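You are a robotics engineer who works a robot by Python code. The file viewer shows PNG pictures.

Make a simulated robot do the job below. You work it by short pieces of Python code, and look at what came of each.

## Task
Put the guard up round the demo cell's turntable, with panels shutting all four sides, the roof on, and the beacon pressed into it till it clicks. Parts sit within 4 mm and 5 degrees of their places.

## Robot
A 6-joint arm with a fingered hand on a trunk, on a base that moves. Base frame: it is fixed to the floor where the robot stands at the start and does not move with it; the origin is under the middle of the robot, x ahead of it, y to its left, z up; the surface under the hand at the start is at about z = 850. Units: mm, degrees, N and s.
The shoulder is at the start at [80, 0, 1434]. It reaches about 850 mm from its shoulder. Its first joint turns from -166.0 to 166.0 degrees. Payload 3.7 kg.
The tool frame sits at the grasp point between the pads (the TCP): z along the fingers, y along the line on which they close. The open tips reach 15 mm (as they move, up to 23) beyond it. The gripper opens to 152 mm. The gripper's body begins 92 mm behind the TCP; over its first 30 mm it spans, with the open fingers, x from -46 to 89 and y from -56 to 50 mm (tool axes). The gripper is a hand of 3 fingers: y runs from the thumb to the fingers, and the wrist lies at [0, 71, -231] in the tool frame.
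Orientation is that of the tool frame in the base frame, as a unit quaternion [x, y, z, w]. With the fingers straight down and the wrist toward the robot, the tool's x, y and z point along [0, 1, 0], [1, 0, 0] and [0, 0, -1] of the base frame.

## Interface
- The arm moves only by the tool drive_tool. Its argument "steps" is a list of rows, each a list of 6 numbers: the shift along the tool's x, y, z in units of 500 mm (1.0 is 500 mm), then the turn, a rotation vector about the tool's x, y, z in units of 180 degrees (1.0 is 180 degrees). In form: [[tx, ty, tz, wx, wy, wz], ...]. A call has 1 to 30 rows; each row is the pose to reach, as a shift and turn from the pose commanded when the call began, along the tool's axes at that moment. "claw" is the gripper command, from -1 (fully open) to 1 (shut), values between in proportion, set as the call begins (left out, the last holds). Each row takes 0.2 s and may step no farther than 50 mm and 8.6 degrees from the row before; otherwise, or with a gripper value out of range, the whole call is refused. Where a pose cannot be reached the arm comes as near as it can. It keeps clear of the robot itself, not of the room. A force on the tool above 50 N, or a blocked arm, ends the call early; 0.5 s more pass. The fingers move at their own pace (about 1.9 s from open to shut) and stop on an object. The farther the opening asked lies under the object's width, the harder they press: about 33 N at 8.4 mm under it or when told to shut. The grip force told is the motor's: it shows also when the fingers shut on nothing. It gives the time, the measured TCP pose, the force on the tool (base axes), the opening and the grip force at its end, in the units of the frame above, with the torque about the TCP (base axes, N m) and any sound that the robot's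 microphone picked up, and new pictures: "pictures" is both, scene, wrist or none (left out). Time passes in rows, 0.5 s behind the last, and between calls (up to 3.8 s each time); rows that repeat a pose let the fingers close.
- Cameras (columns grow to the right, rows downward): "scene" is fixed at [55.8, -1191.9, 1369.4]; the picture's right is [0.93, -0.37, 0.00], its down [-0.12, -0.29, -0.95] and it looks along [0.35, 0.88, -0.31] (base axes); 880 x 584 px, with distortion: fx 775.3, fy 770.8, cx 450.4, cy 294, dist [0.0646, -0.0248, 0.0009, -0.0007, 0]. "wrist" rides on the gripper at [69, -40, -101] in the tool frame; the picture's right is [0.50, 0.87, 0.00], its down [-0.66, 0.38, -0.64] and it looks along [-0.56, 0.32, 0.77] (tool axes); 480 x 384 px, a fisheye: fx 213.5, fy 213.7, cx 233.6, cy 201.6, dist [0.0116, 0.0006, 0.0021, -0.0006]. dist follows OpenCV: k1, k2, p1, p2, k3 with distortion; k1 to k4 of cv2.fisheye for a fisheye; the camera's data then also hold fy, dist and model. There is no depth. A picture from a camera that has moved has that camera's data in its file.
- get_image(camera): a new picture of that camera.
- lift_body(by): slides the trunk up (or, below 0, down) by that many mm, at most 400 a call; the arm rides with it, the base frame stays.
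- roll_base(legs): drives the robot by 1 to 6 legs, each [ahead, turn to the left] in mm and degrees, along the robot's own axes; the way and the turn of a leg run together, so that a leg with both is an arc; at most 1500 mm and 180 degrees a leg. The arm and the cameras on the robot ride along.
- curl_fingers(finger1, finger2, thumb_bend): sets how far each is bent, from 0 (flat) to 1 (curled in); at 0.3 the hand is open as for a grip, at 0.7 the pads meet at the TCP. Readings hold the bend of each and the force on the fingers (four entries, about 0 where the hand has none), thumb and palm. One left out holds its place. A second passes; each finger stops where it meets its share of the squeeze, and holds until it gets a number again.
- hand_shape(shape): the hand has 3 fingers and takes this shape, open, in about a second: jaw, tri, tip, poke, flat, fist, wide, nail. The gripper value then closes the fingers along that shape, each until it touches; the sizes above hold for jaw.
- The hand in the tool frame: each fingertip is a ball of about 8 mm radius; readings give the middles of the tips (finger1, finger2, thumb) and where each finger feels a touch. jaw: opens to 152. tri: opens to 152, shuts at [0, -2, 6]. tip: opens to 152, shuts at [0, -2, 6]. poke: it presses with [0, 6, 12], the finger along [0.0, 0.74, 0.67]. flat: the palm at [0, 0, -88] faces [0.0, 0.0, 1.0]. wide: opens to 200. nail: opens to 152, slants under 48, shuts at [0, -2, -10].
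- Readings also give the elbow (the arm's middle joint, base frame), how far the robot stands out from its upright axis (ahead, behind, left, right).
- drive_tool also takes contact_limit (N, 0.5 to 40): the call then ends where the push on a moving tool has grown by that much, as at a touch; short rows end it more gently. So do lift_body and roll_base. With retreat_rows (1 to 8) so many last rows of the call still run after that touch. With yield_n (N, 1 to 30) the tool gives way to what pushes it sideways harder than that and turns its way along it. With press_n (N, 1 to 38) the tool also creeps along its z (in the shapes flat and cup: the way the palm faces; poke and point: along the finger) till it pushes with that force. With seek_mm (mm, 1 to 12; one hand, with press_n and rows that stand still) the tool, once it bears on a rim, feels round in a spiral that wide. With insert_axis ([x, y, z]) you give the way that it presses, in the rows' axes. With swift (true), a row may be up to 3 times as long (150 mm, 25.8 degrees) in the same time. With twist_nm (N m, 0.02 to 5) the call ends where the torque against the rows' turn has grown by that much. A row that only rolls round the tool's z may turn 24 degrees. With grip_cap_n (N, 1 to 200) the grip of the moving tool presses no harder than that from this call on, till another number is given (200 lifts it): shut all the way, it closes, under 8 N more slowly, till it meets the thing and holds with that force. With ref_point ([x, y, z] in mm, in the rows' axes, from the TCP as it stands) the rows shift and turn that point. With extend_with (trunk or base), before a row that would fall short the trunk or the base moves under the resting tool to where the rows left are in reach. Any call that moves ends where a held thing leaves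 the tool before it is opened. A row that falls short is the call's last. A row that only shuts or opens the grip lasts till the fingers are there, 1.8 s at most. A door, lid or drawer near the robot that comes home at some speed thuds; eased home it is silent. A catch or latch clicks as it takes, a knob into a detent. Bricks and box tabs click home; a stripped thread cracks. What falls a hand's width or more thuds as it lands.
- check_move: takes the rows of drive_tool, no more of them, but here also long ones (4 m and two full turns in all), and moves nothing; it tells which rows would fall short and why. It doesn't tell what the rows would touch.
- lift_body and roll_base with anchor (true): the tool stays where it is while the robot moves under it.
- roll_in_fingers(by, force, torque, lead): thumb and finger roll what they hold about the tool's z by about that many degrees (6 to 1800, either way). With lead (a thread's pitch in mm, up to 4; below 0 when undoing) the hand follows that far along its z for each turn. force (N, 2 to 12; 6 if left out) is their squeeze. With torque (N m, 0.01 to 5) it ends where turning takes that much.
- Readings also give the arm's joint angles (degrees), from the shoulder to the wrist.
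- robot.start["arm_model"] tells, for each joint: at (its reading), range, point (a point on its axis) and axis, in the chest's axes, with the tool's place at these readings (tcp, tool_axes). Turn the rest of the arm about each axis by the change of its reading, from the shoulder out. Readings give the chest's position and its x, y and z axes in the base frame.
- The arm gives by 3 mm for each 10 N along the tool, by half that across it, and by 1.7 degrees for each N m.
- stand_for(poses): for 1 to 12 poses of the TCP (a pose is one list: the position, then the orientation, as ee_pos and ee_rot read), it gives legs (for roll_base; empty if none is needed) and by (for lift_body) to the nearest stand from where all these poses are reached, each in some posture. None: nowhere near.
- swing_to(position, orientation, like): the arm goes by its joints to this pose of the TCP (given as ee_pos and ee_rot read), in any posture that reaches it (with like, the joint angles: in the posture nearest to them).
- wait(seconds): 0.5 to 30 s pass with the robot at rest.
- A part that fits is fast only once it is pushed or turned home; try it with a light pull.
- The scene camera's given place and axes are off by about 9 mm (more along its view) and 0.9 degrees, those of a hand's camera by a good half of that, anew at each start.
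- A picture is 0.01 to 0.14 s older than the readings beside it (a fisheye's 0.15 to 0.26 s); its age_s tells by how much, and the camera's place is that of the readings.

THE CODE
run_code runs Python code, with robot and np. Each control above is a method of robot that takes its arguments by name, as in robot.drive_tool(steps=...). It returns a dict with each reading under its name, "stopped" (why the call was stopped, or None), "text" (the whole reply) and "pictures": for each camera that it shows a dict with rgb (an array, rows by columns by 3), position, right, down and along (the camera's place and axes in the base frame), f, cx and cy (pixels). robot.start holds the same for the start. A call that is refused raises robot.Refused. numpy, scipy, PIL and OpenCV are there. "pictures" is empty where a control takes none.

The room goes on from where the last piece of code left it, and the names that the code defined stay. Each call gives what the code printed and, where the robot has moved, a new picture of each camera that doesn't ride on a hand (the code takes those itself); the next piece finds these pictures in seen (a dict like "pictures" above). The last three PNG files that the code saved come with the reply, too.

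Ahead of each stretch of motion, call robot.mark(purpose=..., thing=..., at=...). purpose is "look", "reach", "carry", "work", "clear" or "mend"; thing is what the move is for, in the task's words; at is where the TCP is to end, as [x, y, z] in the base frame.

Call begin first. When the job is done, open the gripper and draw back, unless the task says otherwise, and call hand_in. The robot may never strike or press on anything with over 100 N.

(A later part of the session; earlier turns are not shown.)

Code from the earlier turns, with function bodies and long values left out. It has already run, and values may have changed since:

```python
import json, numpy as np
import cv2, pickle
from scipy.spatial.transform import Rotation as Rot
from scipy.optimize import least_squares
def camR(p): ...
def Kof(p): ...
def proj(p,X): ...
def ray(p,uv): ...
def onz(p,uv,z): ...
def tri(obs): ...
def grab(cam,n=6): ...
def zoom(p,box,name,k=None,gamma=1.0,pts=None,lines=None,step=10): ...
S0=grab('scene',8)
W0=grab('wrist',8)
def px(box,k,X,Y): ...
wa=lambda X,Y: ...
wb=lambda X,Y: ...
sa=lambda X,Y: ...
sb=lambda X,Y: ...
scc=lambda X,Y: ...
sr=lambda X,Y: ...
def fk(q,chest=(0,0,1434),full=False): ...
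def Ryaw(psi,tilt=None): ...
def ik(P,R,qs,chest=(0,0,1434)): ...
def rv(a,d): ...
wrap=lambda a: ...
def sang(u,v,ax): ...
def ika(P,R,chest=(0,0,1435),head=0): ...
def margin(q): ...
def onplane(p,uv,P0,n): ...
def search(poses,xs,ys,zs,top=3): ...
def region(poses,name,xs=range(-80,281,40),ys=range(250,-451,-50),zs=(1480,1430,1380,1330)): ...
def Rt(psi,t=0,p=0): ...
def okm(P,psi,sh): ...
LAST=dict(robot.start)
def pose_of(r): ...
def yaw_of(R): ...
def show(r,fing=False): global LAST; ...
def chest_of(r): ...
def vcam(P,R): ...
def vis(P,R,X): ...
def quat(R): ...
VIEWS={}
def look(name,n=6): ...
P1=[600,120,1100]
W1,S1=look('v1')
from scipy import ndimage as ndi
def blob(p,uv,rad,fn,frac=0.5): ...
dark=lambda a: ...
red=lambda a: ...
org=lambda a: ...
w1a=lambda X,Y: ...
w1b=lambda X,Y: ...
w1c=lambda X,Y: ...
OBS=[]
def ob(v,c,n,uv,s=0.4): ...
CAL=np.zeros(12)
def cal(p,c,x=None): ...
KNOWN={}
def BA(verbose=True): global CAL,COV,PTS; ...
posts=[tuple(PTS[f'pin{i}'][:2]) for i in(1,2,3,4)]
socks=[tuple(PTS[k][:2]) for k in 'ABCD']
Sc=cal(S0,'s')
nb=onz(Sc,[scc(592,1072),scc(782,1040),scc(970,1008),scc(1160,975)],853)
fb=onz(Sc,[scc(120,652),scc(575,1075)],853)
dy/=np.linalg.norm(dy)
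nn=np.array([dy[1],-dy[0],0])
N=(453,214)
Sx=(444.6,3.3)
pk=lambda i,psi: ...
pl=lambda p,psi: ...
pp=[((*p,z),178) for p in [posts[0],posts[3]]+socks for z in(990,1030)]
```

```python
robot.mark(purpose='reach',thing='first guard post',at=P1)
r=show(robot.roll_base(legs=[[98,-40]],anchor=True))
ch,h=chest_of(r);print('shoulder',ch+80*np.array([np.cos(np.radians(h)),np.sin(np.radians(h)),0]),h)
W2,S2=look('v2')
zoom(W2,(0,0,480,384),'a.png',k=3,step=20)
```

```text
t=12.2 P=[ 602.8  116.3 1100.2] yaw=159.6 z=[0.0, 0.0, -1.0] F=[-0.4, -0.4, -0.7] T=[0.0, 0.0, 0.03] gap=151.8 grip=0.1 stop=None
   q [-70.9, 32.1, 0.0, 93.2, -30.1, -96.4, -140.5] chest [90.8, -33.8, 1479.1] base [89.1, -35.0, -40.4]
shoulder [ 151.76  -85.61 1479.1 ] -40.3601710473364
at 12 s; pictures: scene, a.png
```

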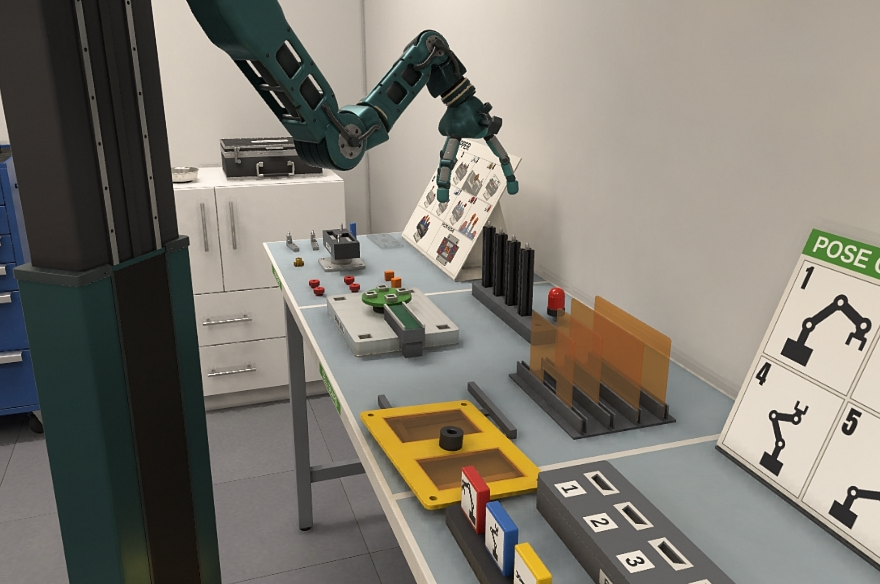

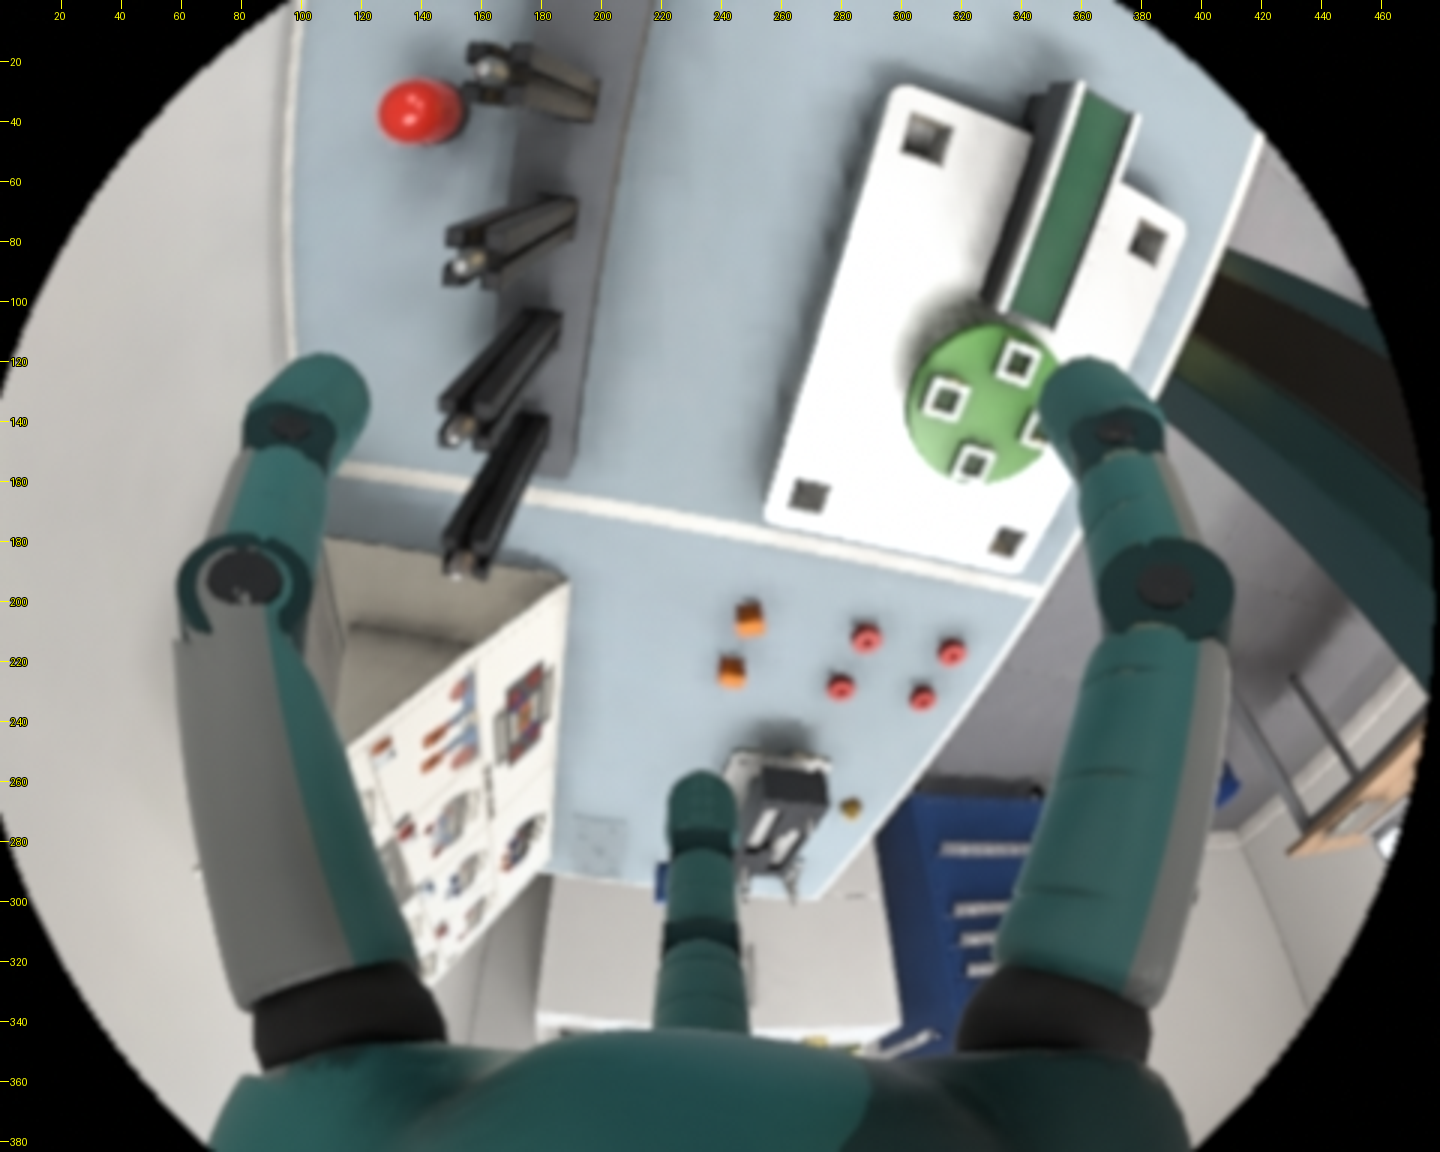

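```python
def addsock(v,names='ABCD'):
    w=cal(VIEWS[v]['w'],'w')
    for n in names:
        uv=proj(w,PTS[n])[0]; d=np.linalg.norm(PTS[n]-w['position']); rad=int(round(17*213/d))+1
        b=blob(w,uv,rad,dark,.35);print(v,n,uv,b-uv);ob(v,'w',n,b,.25)
addsock('v2')
from scipy.spatial.transform import Slerp
def plan(wps,vmax=45,wmax=8.0,blend=25,ease=True,vend=None):
    P0,R0_=pose_of(LAST);Ps_=[P0]+[np.array(w[0],float) for w in wps];Rs_=[R0_]+[w[1] for w in wps]
    # dense polyline with rounded corners
    D=[];U=[]
    n=len(Ps_)
    seg=[np.linalg.norm(Ps_[i+1]-Ps_[i]) for i in range(n-1)]
    def lin(u):
        i=min(int(u),n-2);return Ps_[i]+(Ps_[i+1]-Ps_[i])*(u-i)
    us=np.linspace(0,n-1,200*(n-1)+1);D=np.array([lin(u) for u in us])
    for i in range(1,n-1):
        b=wps[i-1][2] if len(wps[i-1])>2 else blend
        if b<=0 or min(seg[i-1],seg[i])<1e-6: continue
        a=min(b/seg[i-1],.5);c=min(b/seg[i],.5);A,B,C=lin(i-a),Ps_[i],lin(i+c)
        for j in np.nonzero((us>i-a)&(us<i+c))[0]:
            t=.5*(us[j]-(i-a))/a if us[j]<=i else .5+.5*(us[j]-i)/c
            D[j]=(1-t)**2*A+2*t*(1-t)*B+t*t*C
    RR=Slerp(np.arange(n),Rot.from_matrix(np.array(Rs_)))(us)
    dl=np.maximum(np.linalg.norm(np.diff(D,axis=0),axis=1)/vmax,np.degrees((RR[:-1].inv()*RR[1:]).magnitude())/wmax)+1e-9
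    cum=np.r_[0,np.cumsum(dl)];L=cum[-1]
    if ease and L>1.2:
        m=max(int(np.ceil(L+1.3)),3);wt=np.ones(m);wt[0]=.6;wt[-1]=.35;wt[-2]=.75
        if m==3: wt=np.array([.7,1,.5])
    else: m=max(int(np.ceil(L)),1);wt=np.ones(m)
    ss=np.cumsum(wt)/wt.sum()*L;js=np.clip(np.searchsorted(cum,ss-1e-9),0,len(us)-1);js[-1]=len(us)-1
    return [(D[j],RR[int(j)].as_matrix()) for j in js]
def rows_of(path):
    P0,R0_=pose_of(LAST)
    return [np.r_[R0_.T@(P-P0)/500,Rot.from_matrix(R0_.T@R).as_rotvec()/np.pi].tolist() for P,R in path]
def pathmargin(path):
    ch,h=chest_of(LAST);o=[]
    for P,R in path:
        s=ika(P,R,ch,h);o.append(round(margin(s[0])*np.sign(1),0) if s else 'far')
    return o
def go(wps,hold=0,fing=False,check=True,**kw):
    pk_={k:kw.pop(k) for k in('vmax','wmax','blend','ease') if k in kw}
    path=plan(wps,**pk_);path+= [path[-1]]*hold
    m=pathmargin(path)
    if check and any(v=='far' or v<0 for v in m): print('margins',m);print(robot.check_move(steps=rows_of(path))['text']);raise Exception('unreachable')
    return show(robot.drive_tool(steps=rows_of(path),**kw),fing)
zoom(S0,(350,150,460,210),'a.png',pts=None)
def tipsW(v):
    V=VIEWS[v];return np.array([V['P']+V['R']@np.array(t) for t in V['r']['fingertips']])
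zoom(cal(S0,'s'),(350,140,460,210),'a.png',pts=np.r_[tipsW('v0'),tipsW('v0')-[0,0,9]])
zoom(cal(S2,'s'),(425,140,535,210),'b.png',pts=np.r_[tipsW('v2'),tipsW('v2')-[0,0,9]])
```

```text
v2 A [334.9  179.94] [0.24 0.31]
v2 B [268.67 164.34] [0.46 0.6 ]
v2 C [307.86  44.79] [0.63 1.28]
v2 D [381.82  79.58] [0.2  0.94]
at 12 s; pictures: a.png, b.png
```

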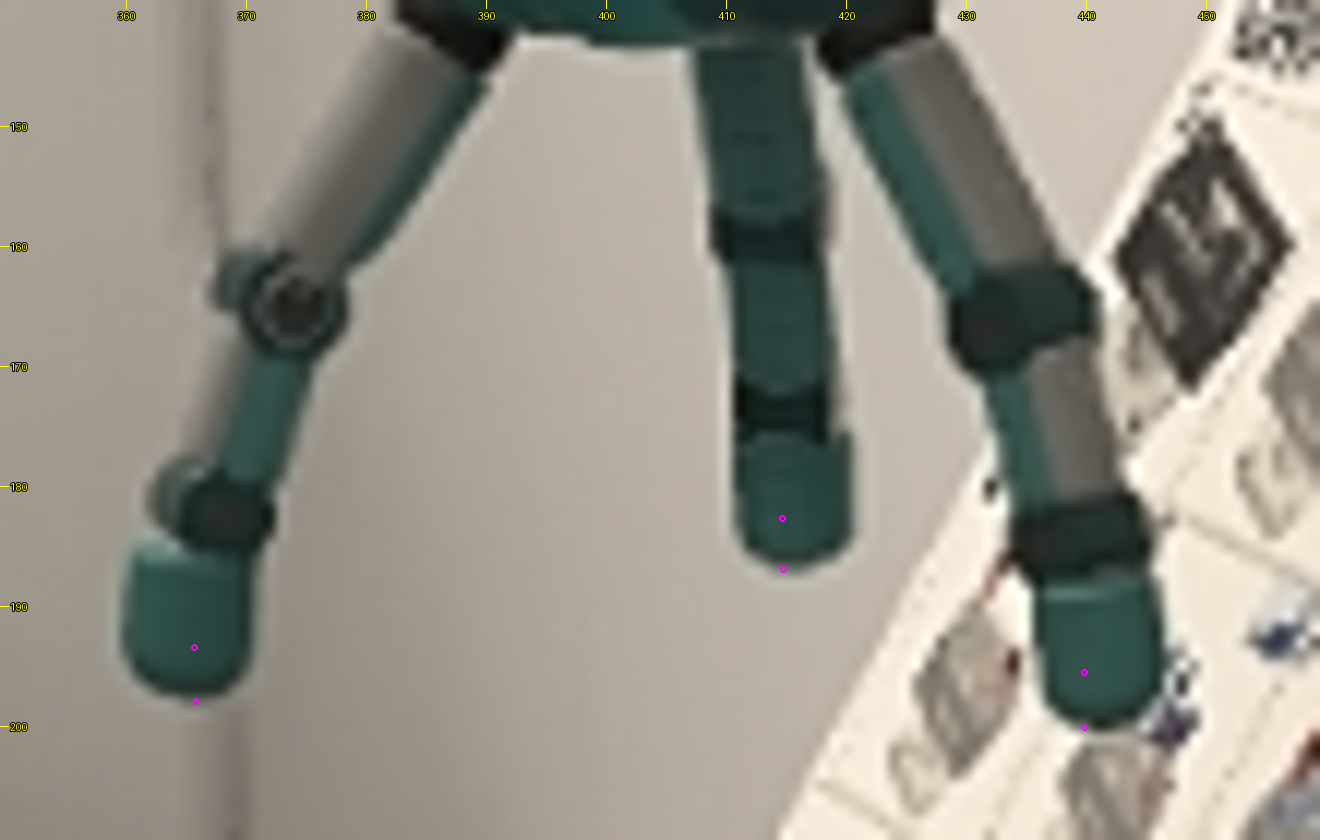

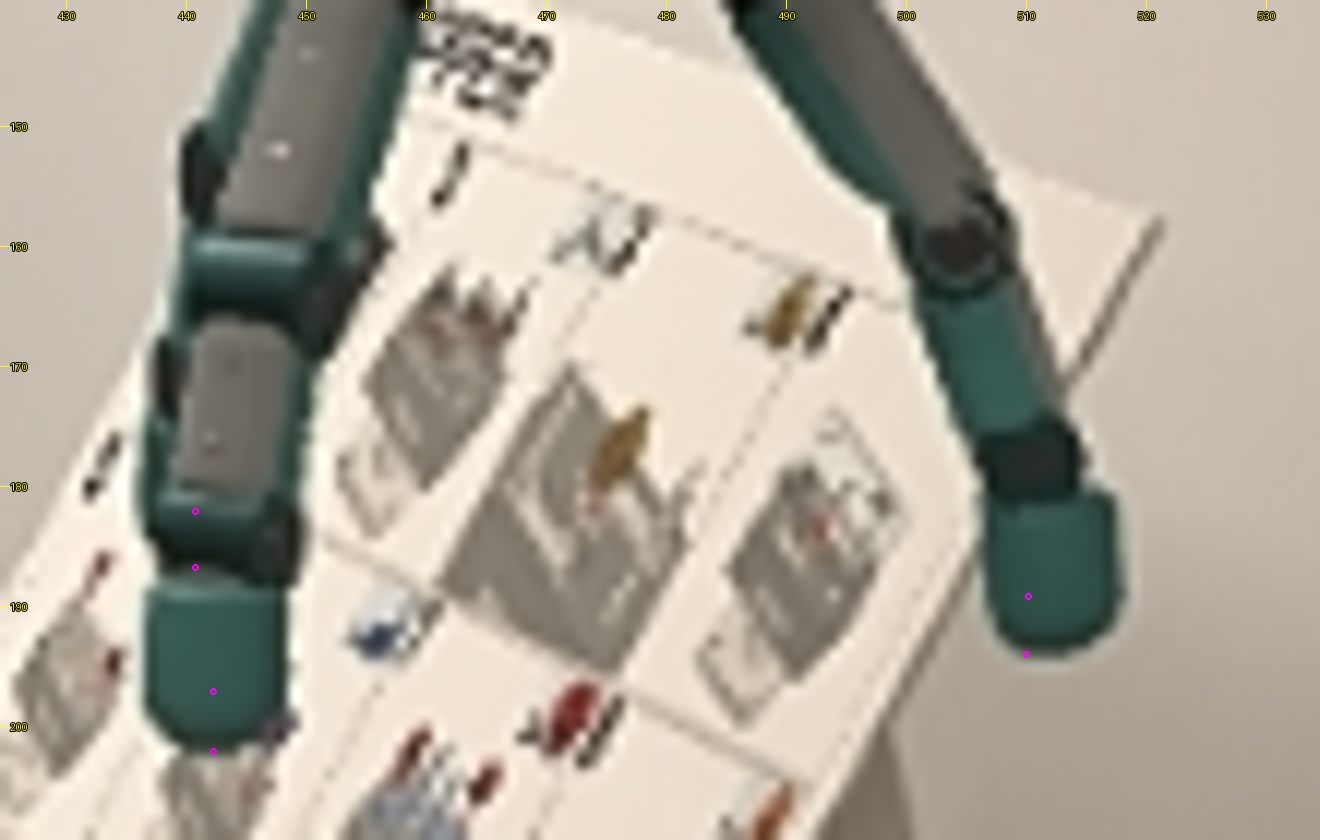

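```python
claw=lambda w:float(np.clip(1-w/76.,-1,1))
PSI=177.8;RP=Ryaw(PSI)
robot.mark(purpose='reach',thing='guard post 1',at=[689,196,991])
go([((688.5,196,1042),RP)],claw=claw(52),vmax=25,fing=True)
W3,S3=look('v3')
zoom(cal(W3,'w'),(0,0,480,384),'a.png',k=3,step=20,pts=[PTS[k] for k in['A','B','C','D','pin1','pin2','pin3','pin4']])
zoom(S3,(430,120,560,300),'b.png',gamma=.7)
```

```text
t=14.6 P=[ 686.8  195.2 1042.9] yaw=177.6 z=[-0.001, -0.001, -1.0] F=[-0.3, 0.2, 0.0] T=[-0.03, 0.01, 0.0] gap=49.3 grip=0.2 stop=None
   q [-71.8, 48.9, 0.0, 46.9, -23.7, -63.2, -141.5] chest [90.9, -33.9, 1479.1] base [89.1, -35.0, -40.3]
   tips [[27.4, 16.2, 6.5], [-26.4, 16.0, 6.6], [0.3, -34.8, 6.2]] ff [0.0, 0.0, 0.0, 0.0, 0.0, 0.0] bend [0.58, 0.58, 0.56]
    {"joints allow a turn about the tool's z of": [30.0, -20.0]}
at 15 s; pictures: scene, a.png, b.png
```

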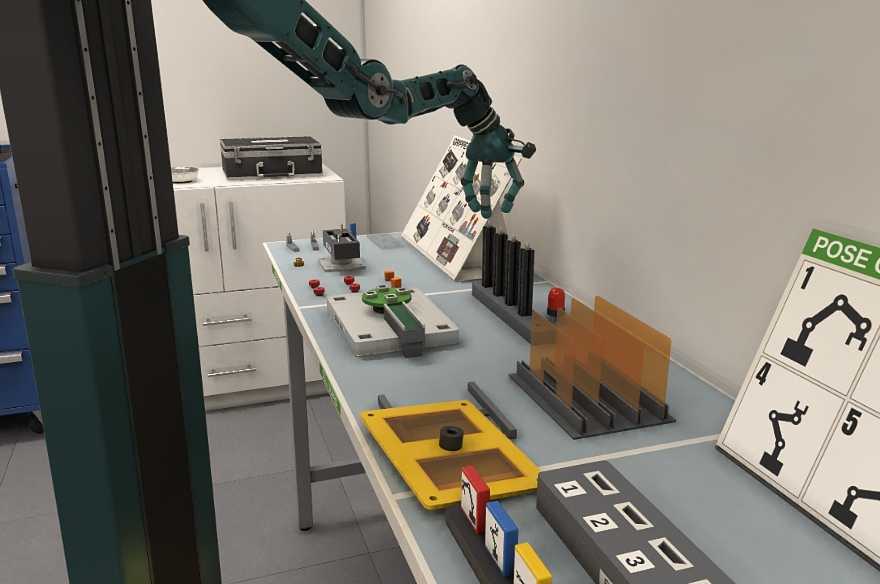

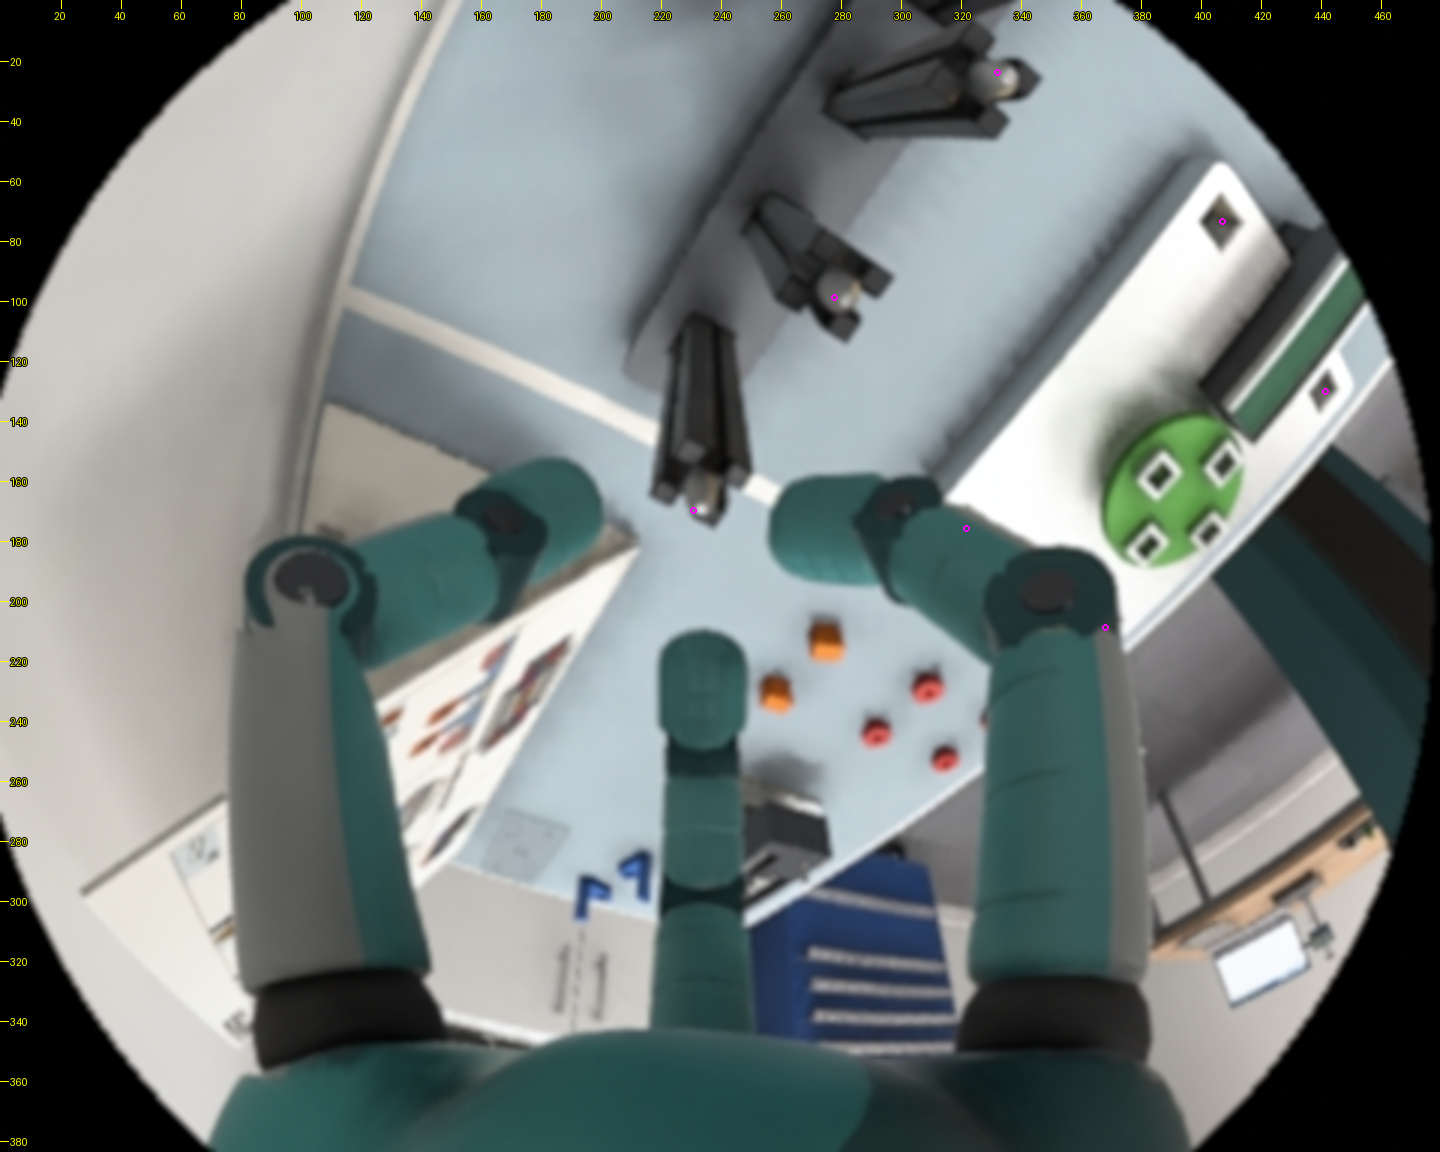

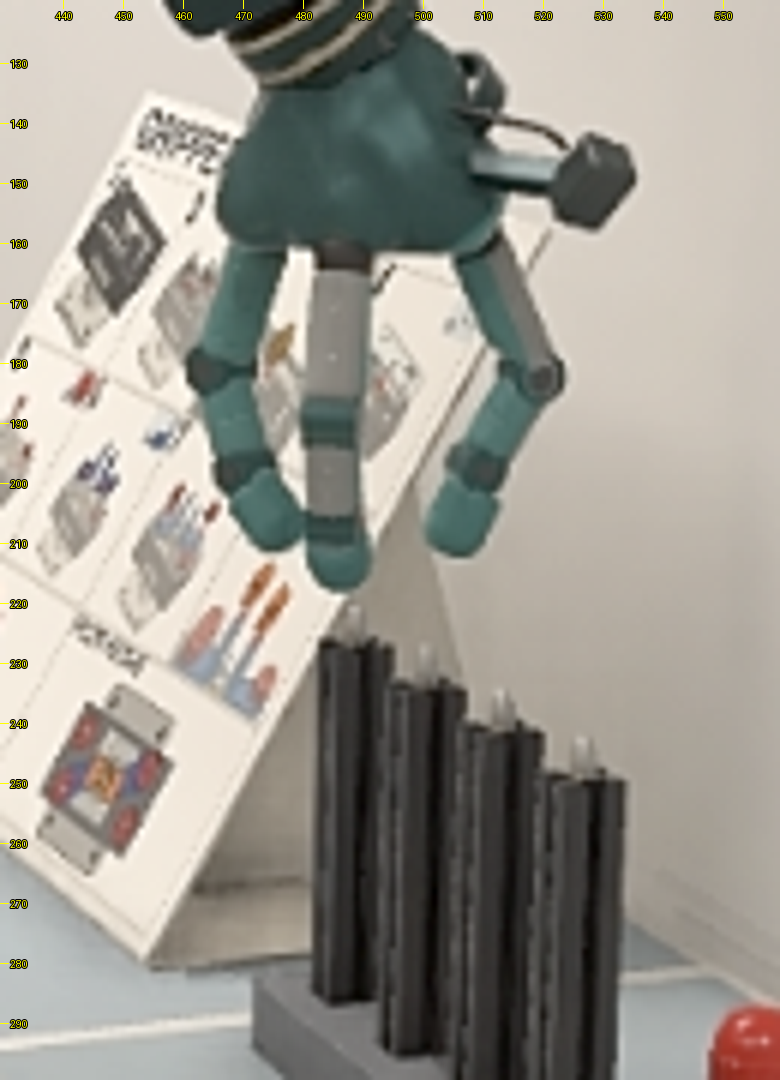

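```python
zoom(W3,(200,55,305,185),'a.png',k=10,gamma=.5)
zoom(W3,(265,0,355,60),'b.png',k=14,gamma=.5)
addsock('v3','CD')
```

```text
v3 C [407.01  73.27] [-0.55  0.4 ]
v3 D [441.19 130.07] [-0.56 -0.37]
at 15 s; pictures: a.png, b.png
```

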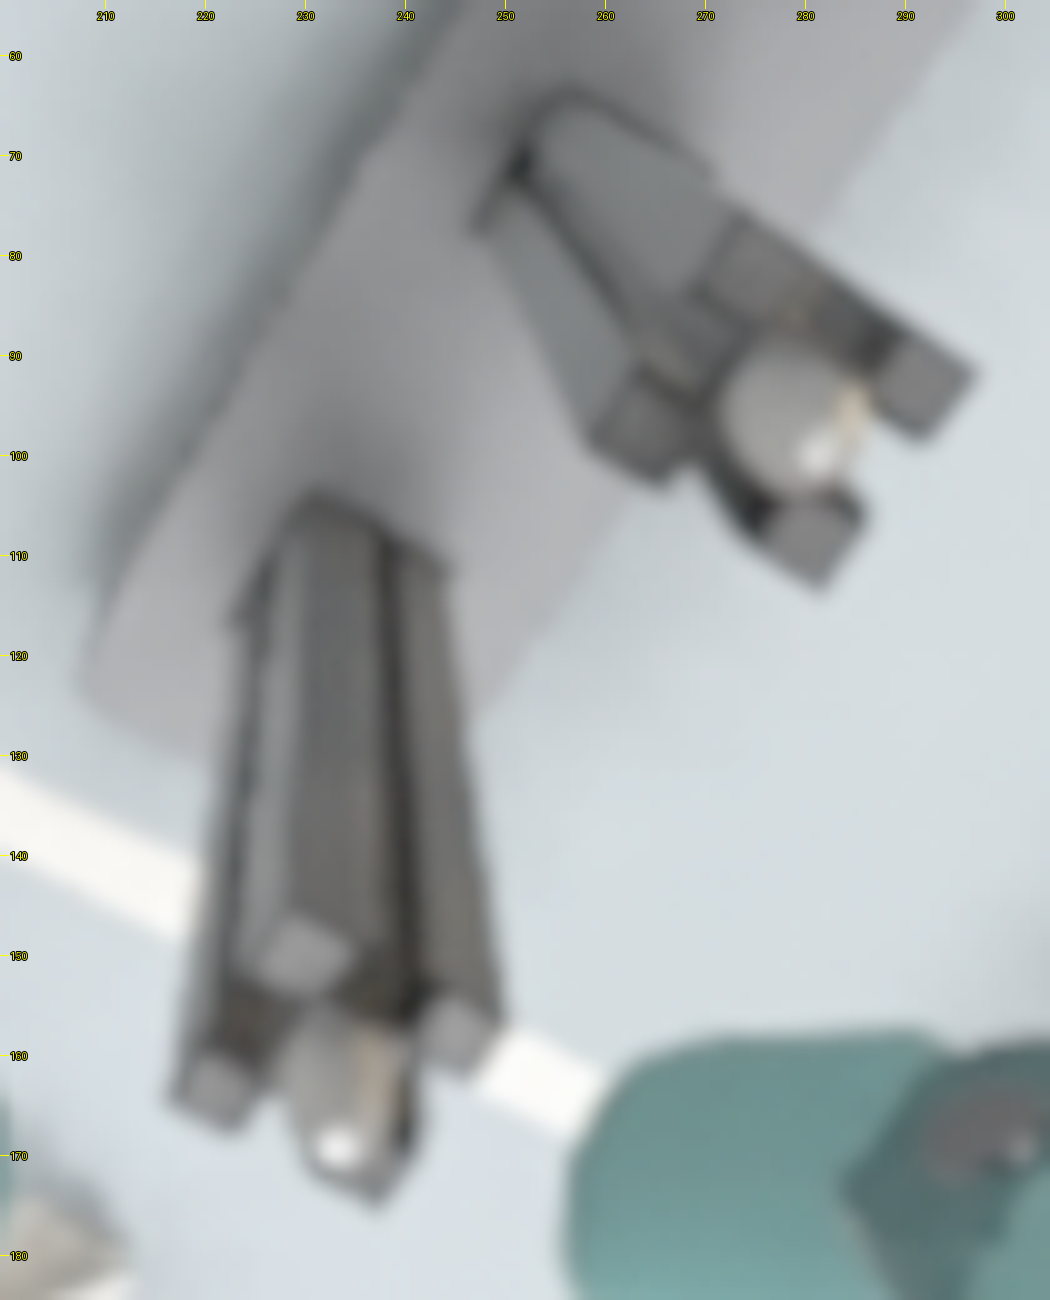

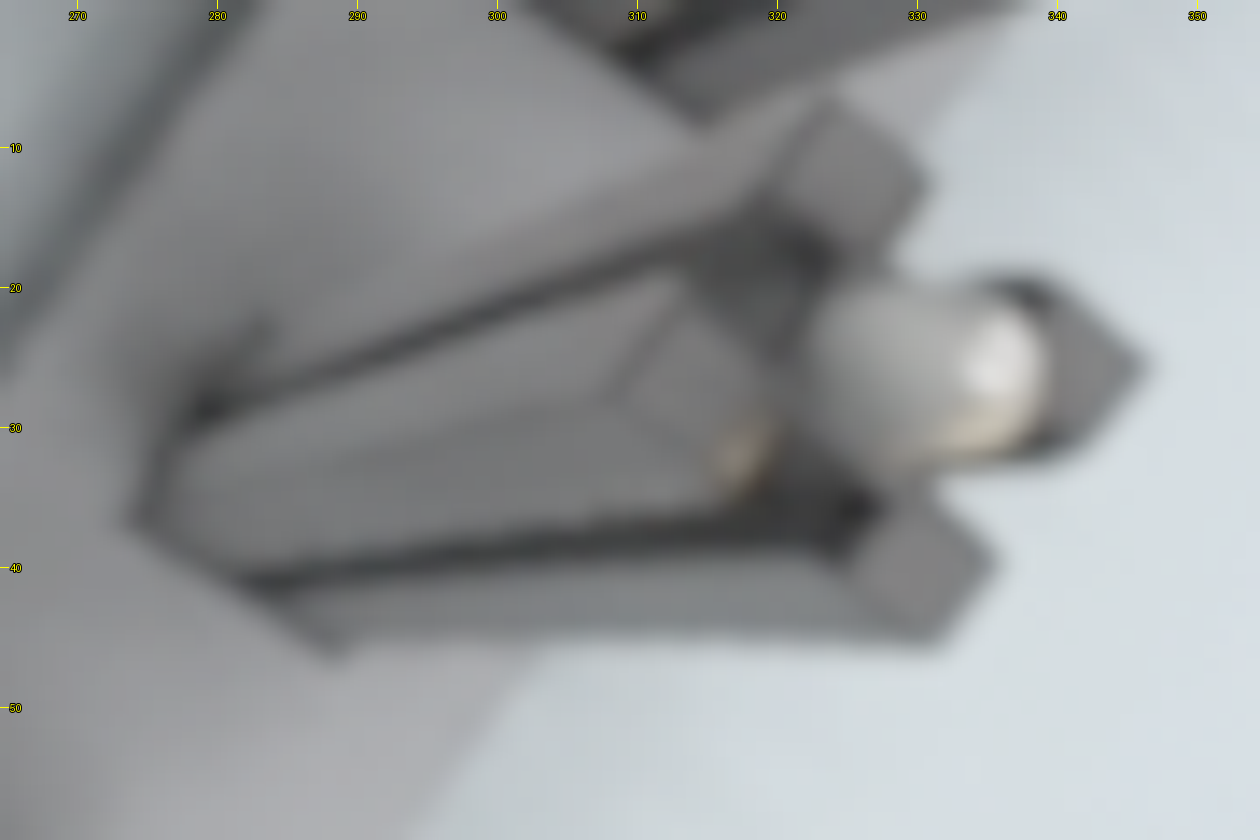

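```python
w3a=lambda X,Y:px((200,55),10,X,Y);w3b=lambda X,Y:px((265,0),14,X,Y)
for p,f,L in((2,w3a,dict(SE=(738,208),SW=(978,372),NW=(820,595),NE=(585,438))),(1,w3a,dict(SE=(297,910),SW=(503,1030),NW=(378,1212),NE=(165,1100))),(3,w3b,dict(SE=(826,90),SW=(1155,365),NW=(938,652),NE=(605,405)))):
    for k,v in L.items(): ob('v3','w',f't{p}{k}',f(*v),.4)
for p,f,L in((3,w1a,dict(SE=(393,855),SW=(634,868),NW=(606,1110),NE=(375,1090))),(2,w1b,dict(SE=(218,425),SW=(408,448),NW=(400,630),NE=(215,602))),(1,w1b,dict(SE=(225,945),SW=(400,968),NW=(395,1105)))):
    for k,v in L.items(): ob('v1','w',f't{p}{k}',f(*v),.5)
ob('v3','w','h2SW',w3a(715,175),.6);ob('v3','w','h1SW',w3a(452,570),.6);ob('v3','w','h3NW',w3b(340,660),.6)
ob('v3','w','pin1',w3a(337,1150),.8);ob('v3','w','pin2',w3a(817,455),.8);ob('v3','w','pin3',w3b(995,365),.8)
for n,c in dict(o1=(275,213),o2=(258,230)).items(): ob('v3','w',n,blob(W3,c,10,org),.6)
ob('v3','w','r2',blob(W3,(309,229),8,red),.4)
for n,c in dict(nE=(385,158),nS=(407,154.5),nN=(381.5,181.5)).items(): ob('v3','w',n,blob(W3,c,3,dark,.4),.5)
ob('v0','s','t1SE',sa(286,103),.5);ob('v0','s','t2SE',sa(383,158),.5);ob('v0','s','t3SE',sa(487,217),.5);ob('v0','s','t1NW',sa(185,95),.5)
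# fingertip bottoms (pad axis is 2 mm outside the tip ball)
def tipbot(v,i):
    V=VIEWS[v];t=np.array(V['r']['fingertips'][i]);t[:2]*=1+2/np.hypot(*t[:2]);t[2]=15;return V['P']+V['R']@t
fa=lambda X,Y:px((350,140),12,X,Y);fb_=lambda X,Y:px((425,140),12,X,Y)
for v,i,uv in(('v0',2,fa(188,698)),('v0',0,fa(794,570)),('v0',1,fa(1102,730)),('v2',0,fb_(216,752)),('v2',2,fb_(1052,656))):
    KNOWN[f'{v}f{i}']=tipbot(v,i);ob(v,'s',f'{v}f{i}',uv,.7)
VC={};STAND={'v0':0,'v1':0};ODO={0:np.zeros(3)};CURST=1
def vcal(v,c,x=None,vc=None,od=None):
    q=cal(VIEWS[v][c],c,x)
    if c=='w':
        d=VC.get(v,np.zeros(6)) if vc is None else vc; P=VIEWS[v]['P']
        Q=Rot.from_rotvec(np.radians(d[3:])).as_matrix();q['position']=P+Q@(q['position']-P)+d[:3]
        q['right'],q['down'],q['along']=camR(q)@Q.T
    return q
def BA(verbose=True,only=None):
    global CAL,PTS,COV
    names=sorted({o[2] for o in OBS}-set(KNOWN));names=[n for n in names if len({(o[0],o[1]) for o in OBS if o[2]==n})>1]
    X0=np.array([tri([(vcal(v,c),uv) for v,c,m,uv,s in OBS if m==n])[0] for n in names])
    O=[o for o in OBS if o[2] in names or o[2] in KNOWN];vs=sorted({o[0] for o in O if o[1]=='w'});nv=12+6*len(vs)
    G={}
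    for o in O:G.setdefault((o[0],o[1]),[]).append(o)
    def f(x,raw=False):
        X=dict(zip(names,x[nv:].reshape(-1,3)));X.update(KNOWN);r=[];vc=dict(zip(vs,x[12:nv].reshape(-1,6)));rr=[]
        for (v,c),os in G.items():
            e=proj(vcal(v,c,x,vc.get(v)),[X[o[2]] for o in os])-np.array([o[3] for o in os]);rr+=list(zip(os,e))
            r.append((e/np.array([o[4] for o in os])[:,None]).ravel())
        if raw:return rr
        pri=np.r_[x[:3]/3,x[3:6]/.35,x[6:9]/7,x[9:12]/.6,(x[12:nv].reshape(-1,6)/[.5,.5,.5,.15,.15,.15]).ravel()]
        z=[X[k][2] for k in 'ABCD'];e=[(X['A']+X['C']-X['B']-X['D'])/.15,(np.array(z)-np.mean(z))/.15,[(np.linalg.norm(X['A']-X['C'])-np.linalg.norm(X['B']-X['D']))/.2]]
        return np.r_[np.concatenate(r),pri,np.concatenate(e)]
    s=least_squares(f,np.r_[CAL,np.concatenate([VC.get(v,np.zeros(6)) for v in vs]),X0.ravel()],loss='soft_l1',f_scale=1.5,max_nfev=25);CAL=s.x[:12];PTS=dict(zip(names,s.x[nv:].reshape(-1,3)))
    VC.update(dict(zip(vs,s.x[12:nv].reshape(-1,6))))
    COV=np.linalg.inv(s.jac.T@s.jac);sd=np.sqrt(np.diag(COV))
    print('cal',CAL,'\nsd ',sd[:12])
    for v in vs:print(v,VC[v])
    if verbose:
        for i,n in enumerate(names):
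            if only is None or only(n):print(n,PTS[n],'+-',sd[nv+3*i:nv+3+3*i])
    print('big res',[(o[0],o[1],o[2],r.round(1).tolist()) for o,r in f(s.x,True) if np.abs(r).max()>1.8*o[4]])
BA(only=lambda n:n[0] in 'ABCDpt')
for p in(1,2,3):
    ks=[k for k in PTS if k.startswith(f't{p}')];print(p,np.mean([PTS[k] for k in ks],0),len(ks))
w=vcal('v3','w');T=onz(w,[w3a(297,910),w3a(503,1030),w3a(378,1212),w3a(165,1100)],PTS['t2SE'][2]);print(T,T.mean(0))
```

```text
cal [-0.27 -1.04 -1.74  0.04  0.14  0.29 -1.46  5.08  2.37  0.22  0.03  0.31] 
sd  [0.8  0.84 1.   0.13 0.15 0.17 4.58 3.62 5.4  0.14 0.17 0.13]
v0 [-0.05  0.    0.35 -0.06  0.03 -0.09]
v1 [-0.55  0.4  -0.96  0.03  0.03  0.05]
v2 [ 0.28 -0.33 -0.01 -0.06 -0.1   0.08]
v3 [ 0.18 -0.03  0.34 -0.01  0.06 -0.02]
A [382.09 216.93 875.24] +- [0.87 0.85 1.01]
B [522.88 211.53 875.23] +- [0.5  0.55 1.01]
C [514.73   0.88 875.24] +- [0.84 0.91 1.  ]
D [373.96   6.26 875.24] +- [1.13 1.08 1.01]
pin1 [ 687.99  195.87 1010.08] +- [0.68 0.83 1.  ]
pin2 [ 686.09  135.83 1010.16] +- [0.67 0.78 1.02]
pin3 [ 683.79   75.71 1010.2 ] +- [0.74 0.86 0.95]
pin4 [ 681.62   14.98 1009.88] +- [0.97 1.06 1.18]
t1NW [679.05 206.23 997.53] +- [0.6  0.84 1.08]
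t1SE [697.4  184.78 999.13] +- [0.62 0.81 1.12]
t1SW [678.1  187.5  996.52] +- [0.63 0.87 1.36]
t2NE [696.65 144.17 998.55] +- [0.64 0.75 1.32]
t2NW [676.81 145.5  998.6 ] +- [0.63 0.71 1.21]
t2SE [695.96 125.3  998.25] +- [0.65 0.74 1.01]
t2SW [676.21 126.09 998.43] +- [0.64 0.71 1.16]
t3NE [693.89  85.18 998.21] +- [0.71 0.83 1.18]
t3NW [674.25  85.31 998.23] +- [0.69 0.78 1.09]
t3SE [693.57  65.08 998.27] +- [0.73 0.86 0.94]
t3SW [673.34  65.49 997.89] +- [0.73 0.84 1.08]
big res [('v0', 'w', 'pin1', [1.8, 0.5])]
1 [684.85 192.84 997.72] 3
2 [686.41 135.27 998.46] 4
3 [683.76  75.27 998.15] 4
[[697.22 185.05 998.25]
 [678.68 186.72 998.25]
 [679.21 205.94 998.25]
 [698.93 204.38 998.25]] [688.51 195.52 998.25]
at 15 s; pictures: none, as the robot has not moved
```

```python
PT_={1:np.array([688.5,195.5]),2:np.array([686.4,135.3]),3:np.array([683.8,75.3]),4:np.array([681.6,15.1])}
def gp(i,z=990): return np.r_[PT_[i],z]+4.5*RP[:,1]
robot.mark(purpose='reach',thing='guard post 1',at=gp(1).tolist())
go([(gp(1),RP)],vmax=22)
def grip(c,n=1,fing=True,**kw): return show(robot.drive_tool(steps=[[0]*6]*n,claw=c,**kw),fing)
grip(1.0,2)
W4,S4=look('v4')
zoom(W4,(160,70,320,260),'a.png',k=7,gamma=.6)
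```

```text
t=16.1 P=[683.7 196.9 988.9] yaw=178.1 z=[-0.001, 0.001, -1.0] F=[0.6, -0.1, 0.9] T=[0.02, 0.02, 0.0] gap=50.9 grip=0.1 stop=None
   q [-71.9, 51.4, 0.0, 30.0, -27.6, -50.0, -134.5] chest [90.7, -33.8, 1479.1] base [89.1, -35.0, -40.3]
    {"joints allow a turn about the tool's z of": [10.0, -20.0]}
t=18.1 P=[683.6 196.9 988.4] yaw=178.1 z=[-0.001, -0.001, -1.0] F=[0.0, -0.3, 0.5] T=[0.06, 0.03, 0.03] gap=20.4 grip=32.9 stop=None
   q [-71.9, 51.4, 0.0, 29.9, -27.6, -49.9, -134.5] chest [90.9, -33.8, 1479.1] base [89.1, -35.0, -40.3]
   tips [[12.4, 8.6, 4.9], [-14.2, 8.6, 5.3], [0.0, -14.9, 3.7]] ff [27.5, 27.4, 0.1, 0.0, 41.8, 0.1] bend [0.67, 0.67, 0.65]
    {'mean force': [-0.04, -0.15, 0.16], 'touch': [[10.1, 6.0, 4.9], [-9.8, 3.9, 4.8], [-0.2, -11.6, 4.5]], "joints allow a turn about the tool's z of": [10.0, -20.0]}
at 18 s; pictures: scene, a.png
```

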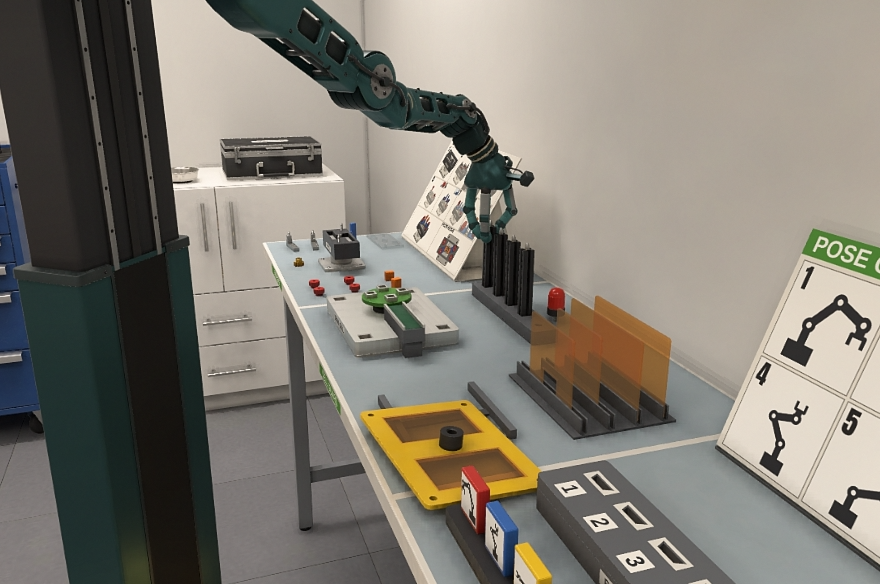

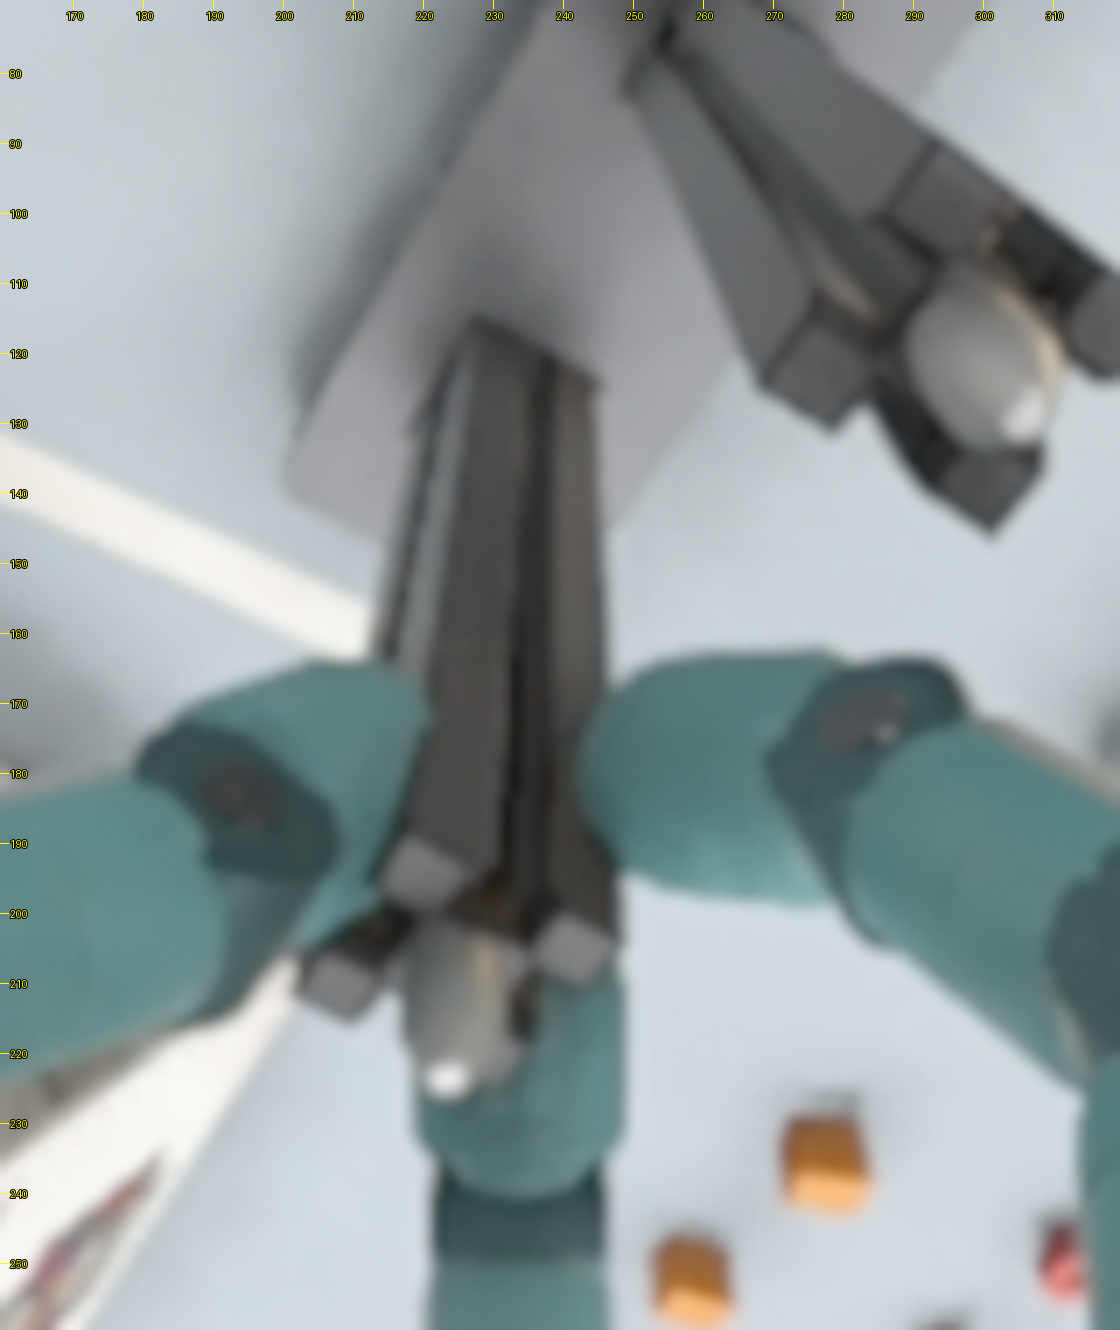

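```python
w4a=lambda X,Y:px((160,70),7,X,Y)
w=cal(W4,'w');T=onz(w,[w4a(415,838),w4a(622,945),w4a(295,988)],998.3);P,R=pose_of(LAST);print((T-P)@R, ((T[1]+T[2])/2-P)@R)
print('rim',(onz(w,[w4a(474,315),w4a(604,385),w4a(408,437)],875.2)-P)@R)
G0=P.copy()
tgt=np.r_[PTS['A'][:2],G0[2]+33]+3.5*RP[:,1]
robot.mark(purpose='carry',thing='guard post 1',at=[*tgt[:2],G0[2]])
go([(G0+[0,0,46],R,14),((tgt[0]+25,tgt[1],G0[2]+44),RP,15),(tgt,RP)],vmax=36,fing=True)
W5,S5=look('v5')
zoom(cal(W5,'w'),(170,70,300,240),'a.png',k=7,gamma=.7,pts=[PTS['A']])
zoom(S5,(305,200,385,320),'b.png',k=10,gamma=.7)
```

```text
[[  6.44 -14.26  -9.91]
 [  5.26   5.47  -9.88]
 [-12.65 -15.77  -9.94]] [-3.7  -5.15 -9.91]
rim [[ 10.32 -15.12 113.19]
 [ 10.45   7.11 113.23]
 [-11.73 -14.25 113.16]]
t=20.6 P=[ 379.4  215.4 1019.1] yaw=178.1 z=[0.004, -0.001, -1.0] F=[0.5, -0.9, -1.2] T=[-0.01, 0.04, 0.0] gap=19.6 grip=32.6 stop=None
   q [-103.1, 10.5, 0.0, 109.3, -36.1, -98.1, -127.6] chest [90.7, -34.0, 1479.1] base [89.1, -35.0, -40.3]
   tips [[4.9, 3.6, 0.4], [-8.4, 5.5, 3.2], [0.2, -17.2, 5.5]] ff [23.5, 27.5, 0.0, 0.1, 57.2, 0.0] bend [0.73, 0.7, 0.64]
    {'touch': [[1.6, 0.7, 2.1], [-7.2, 0.2, 3.1], [-0.9, -18.1, 7.1]], "joints allow a turn about the tool's z of": [30.0, -40.0]}
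at 21 s; pictures: scene, a.png, b.png
```

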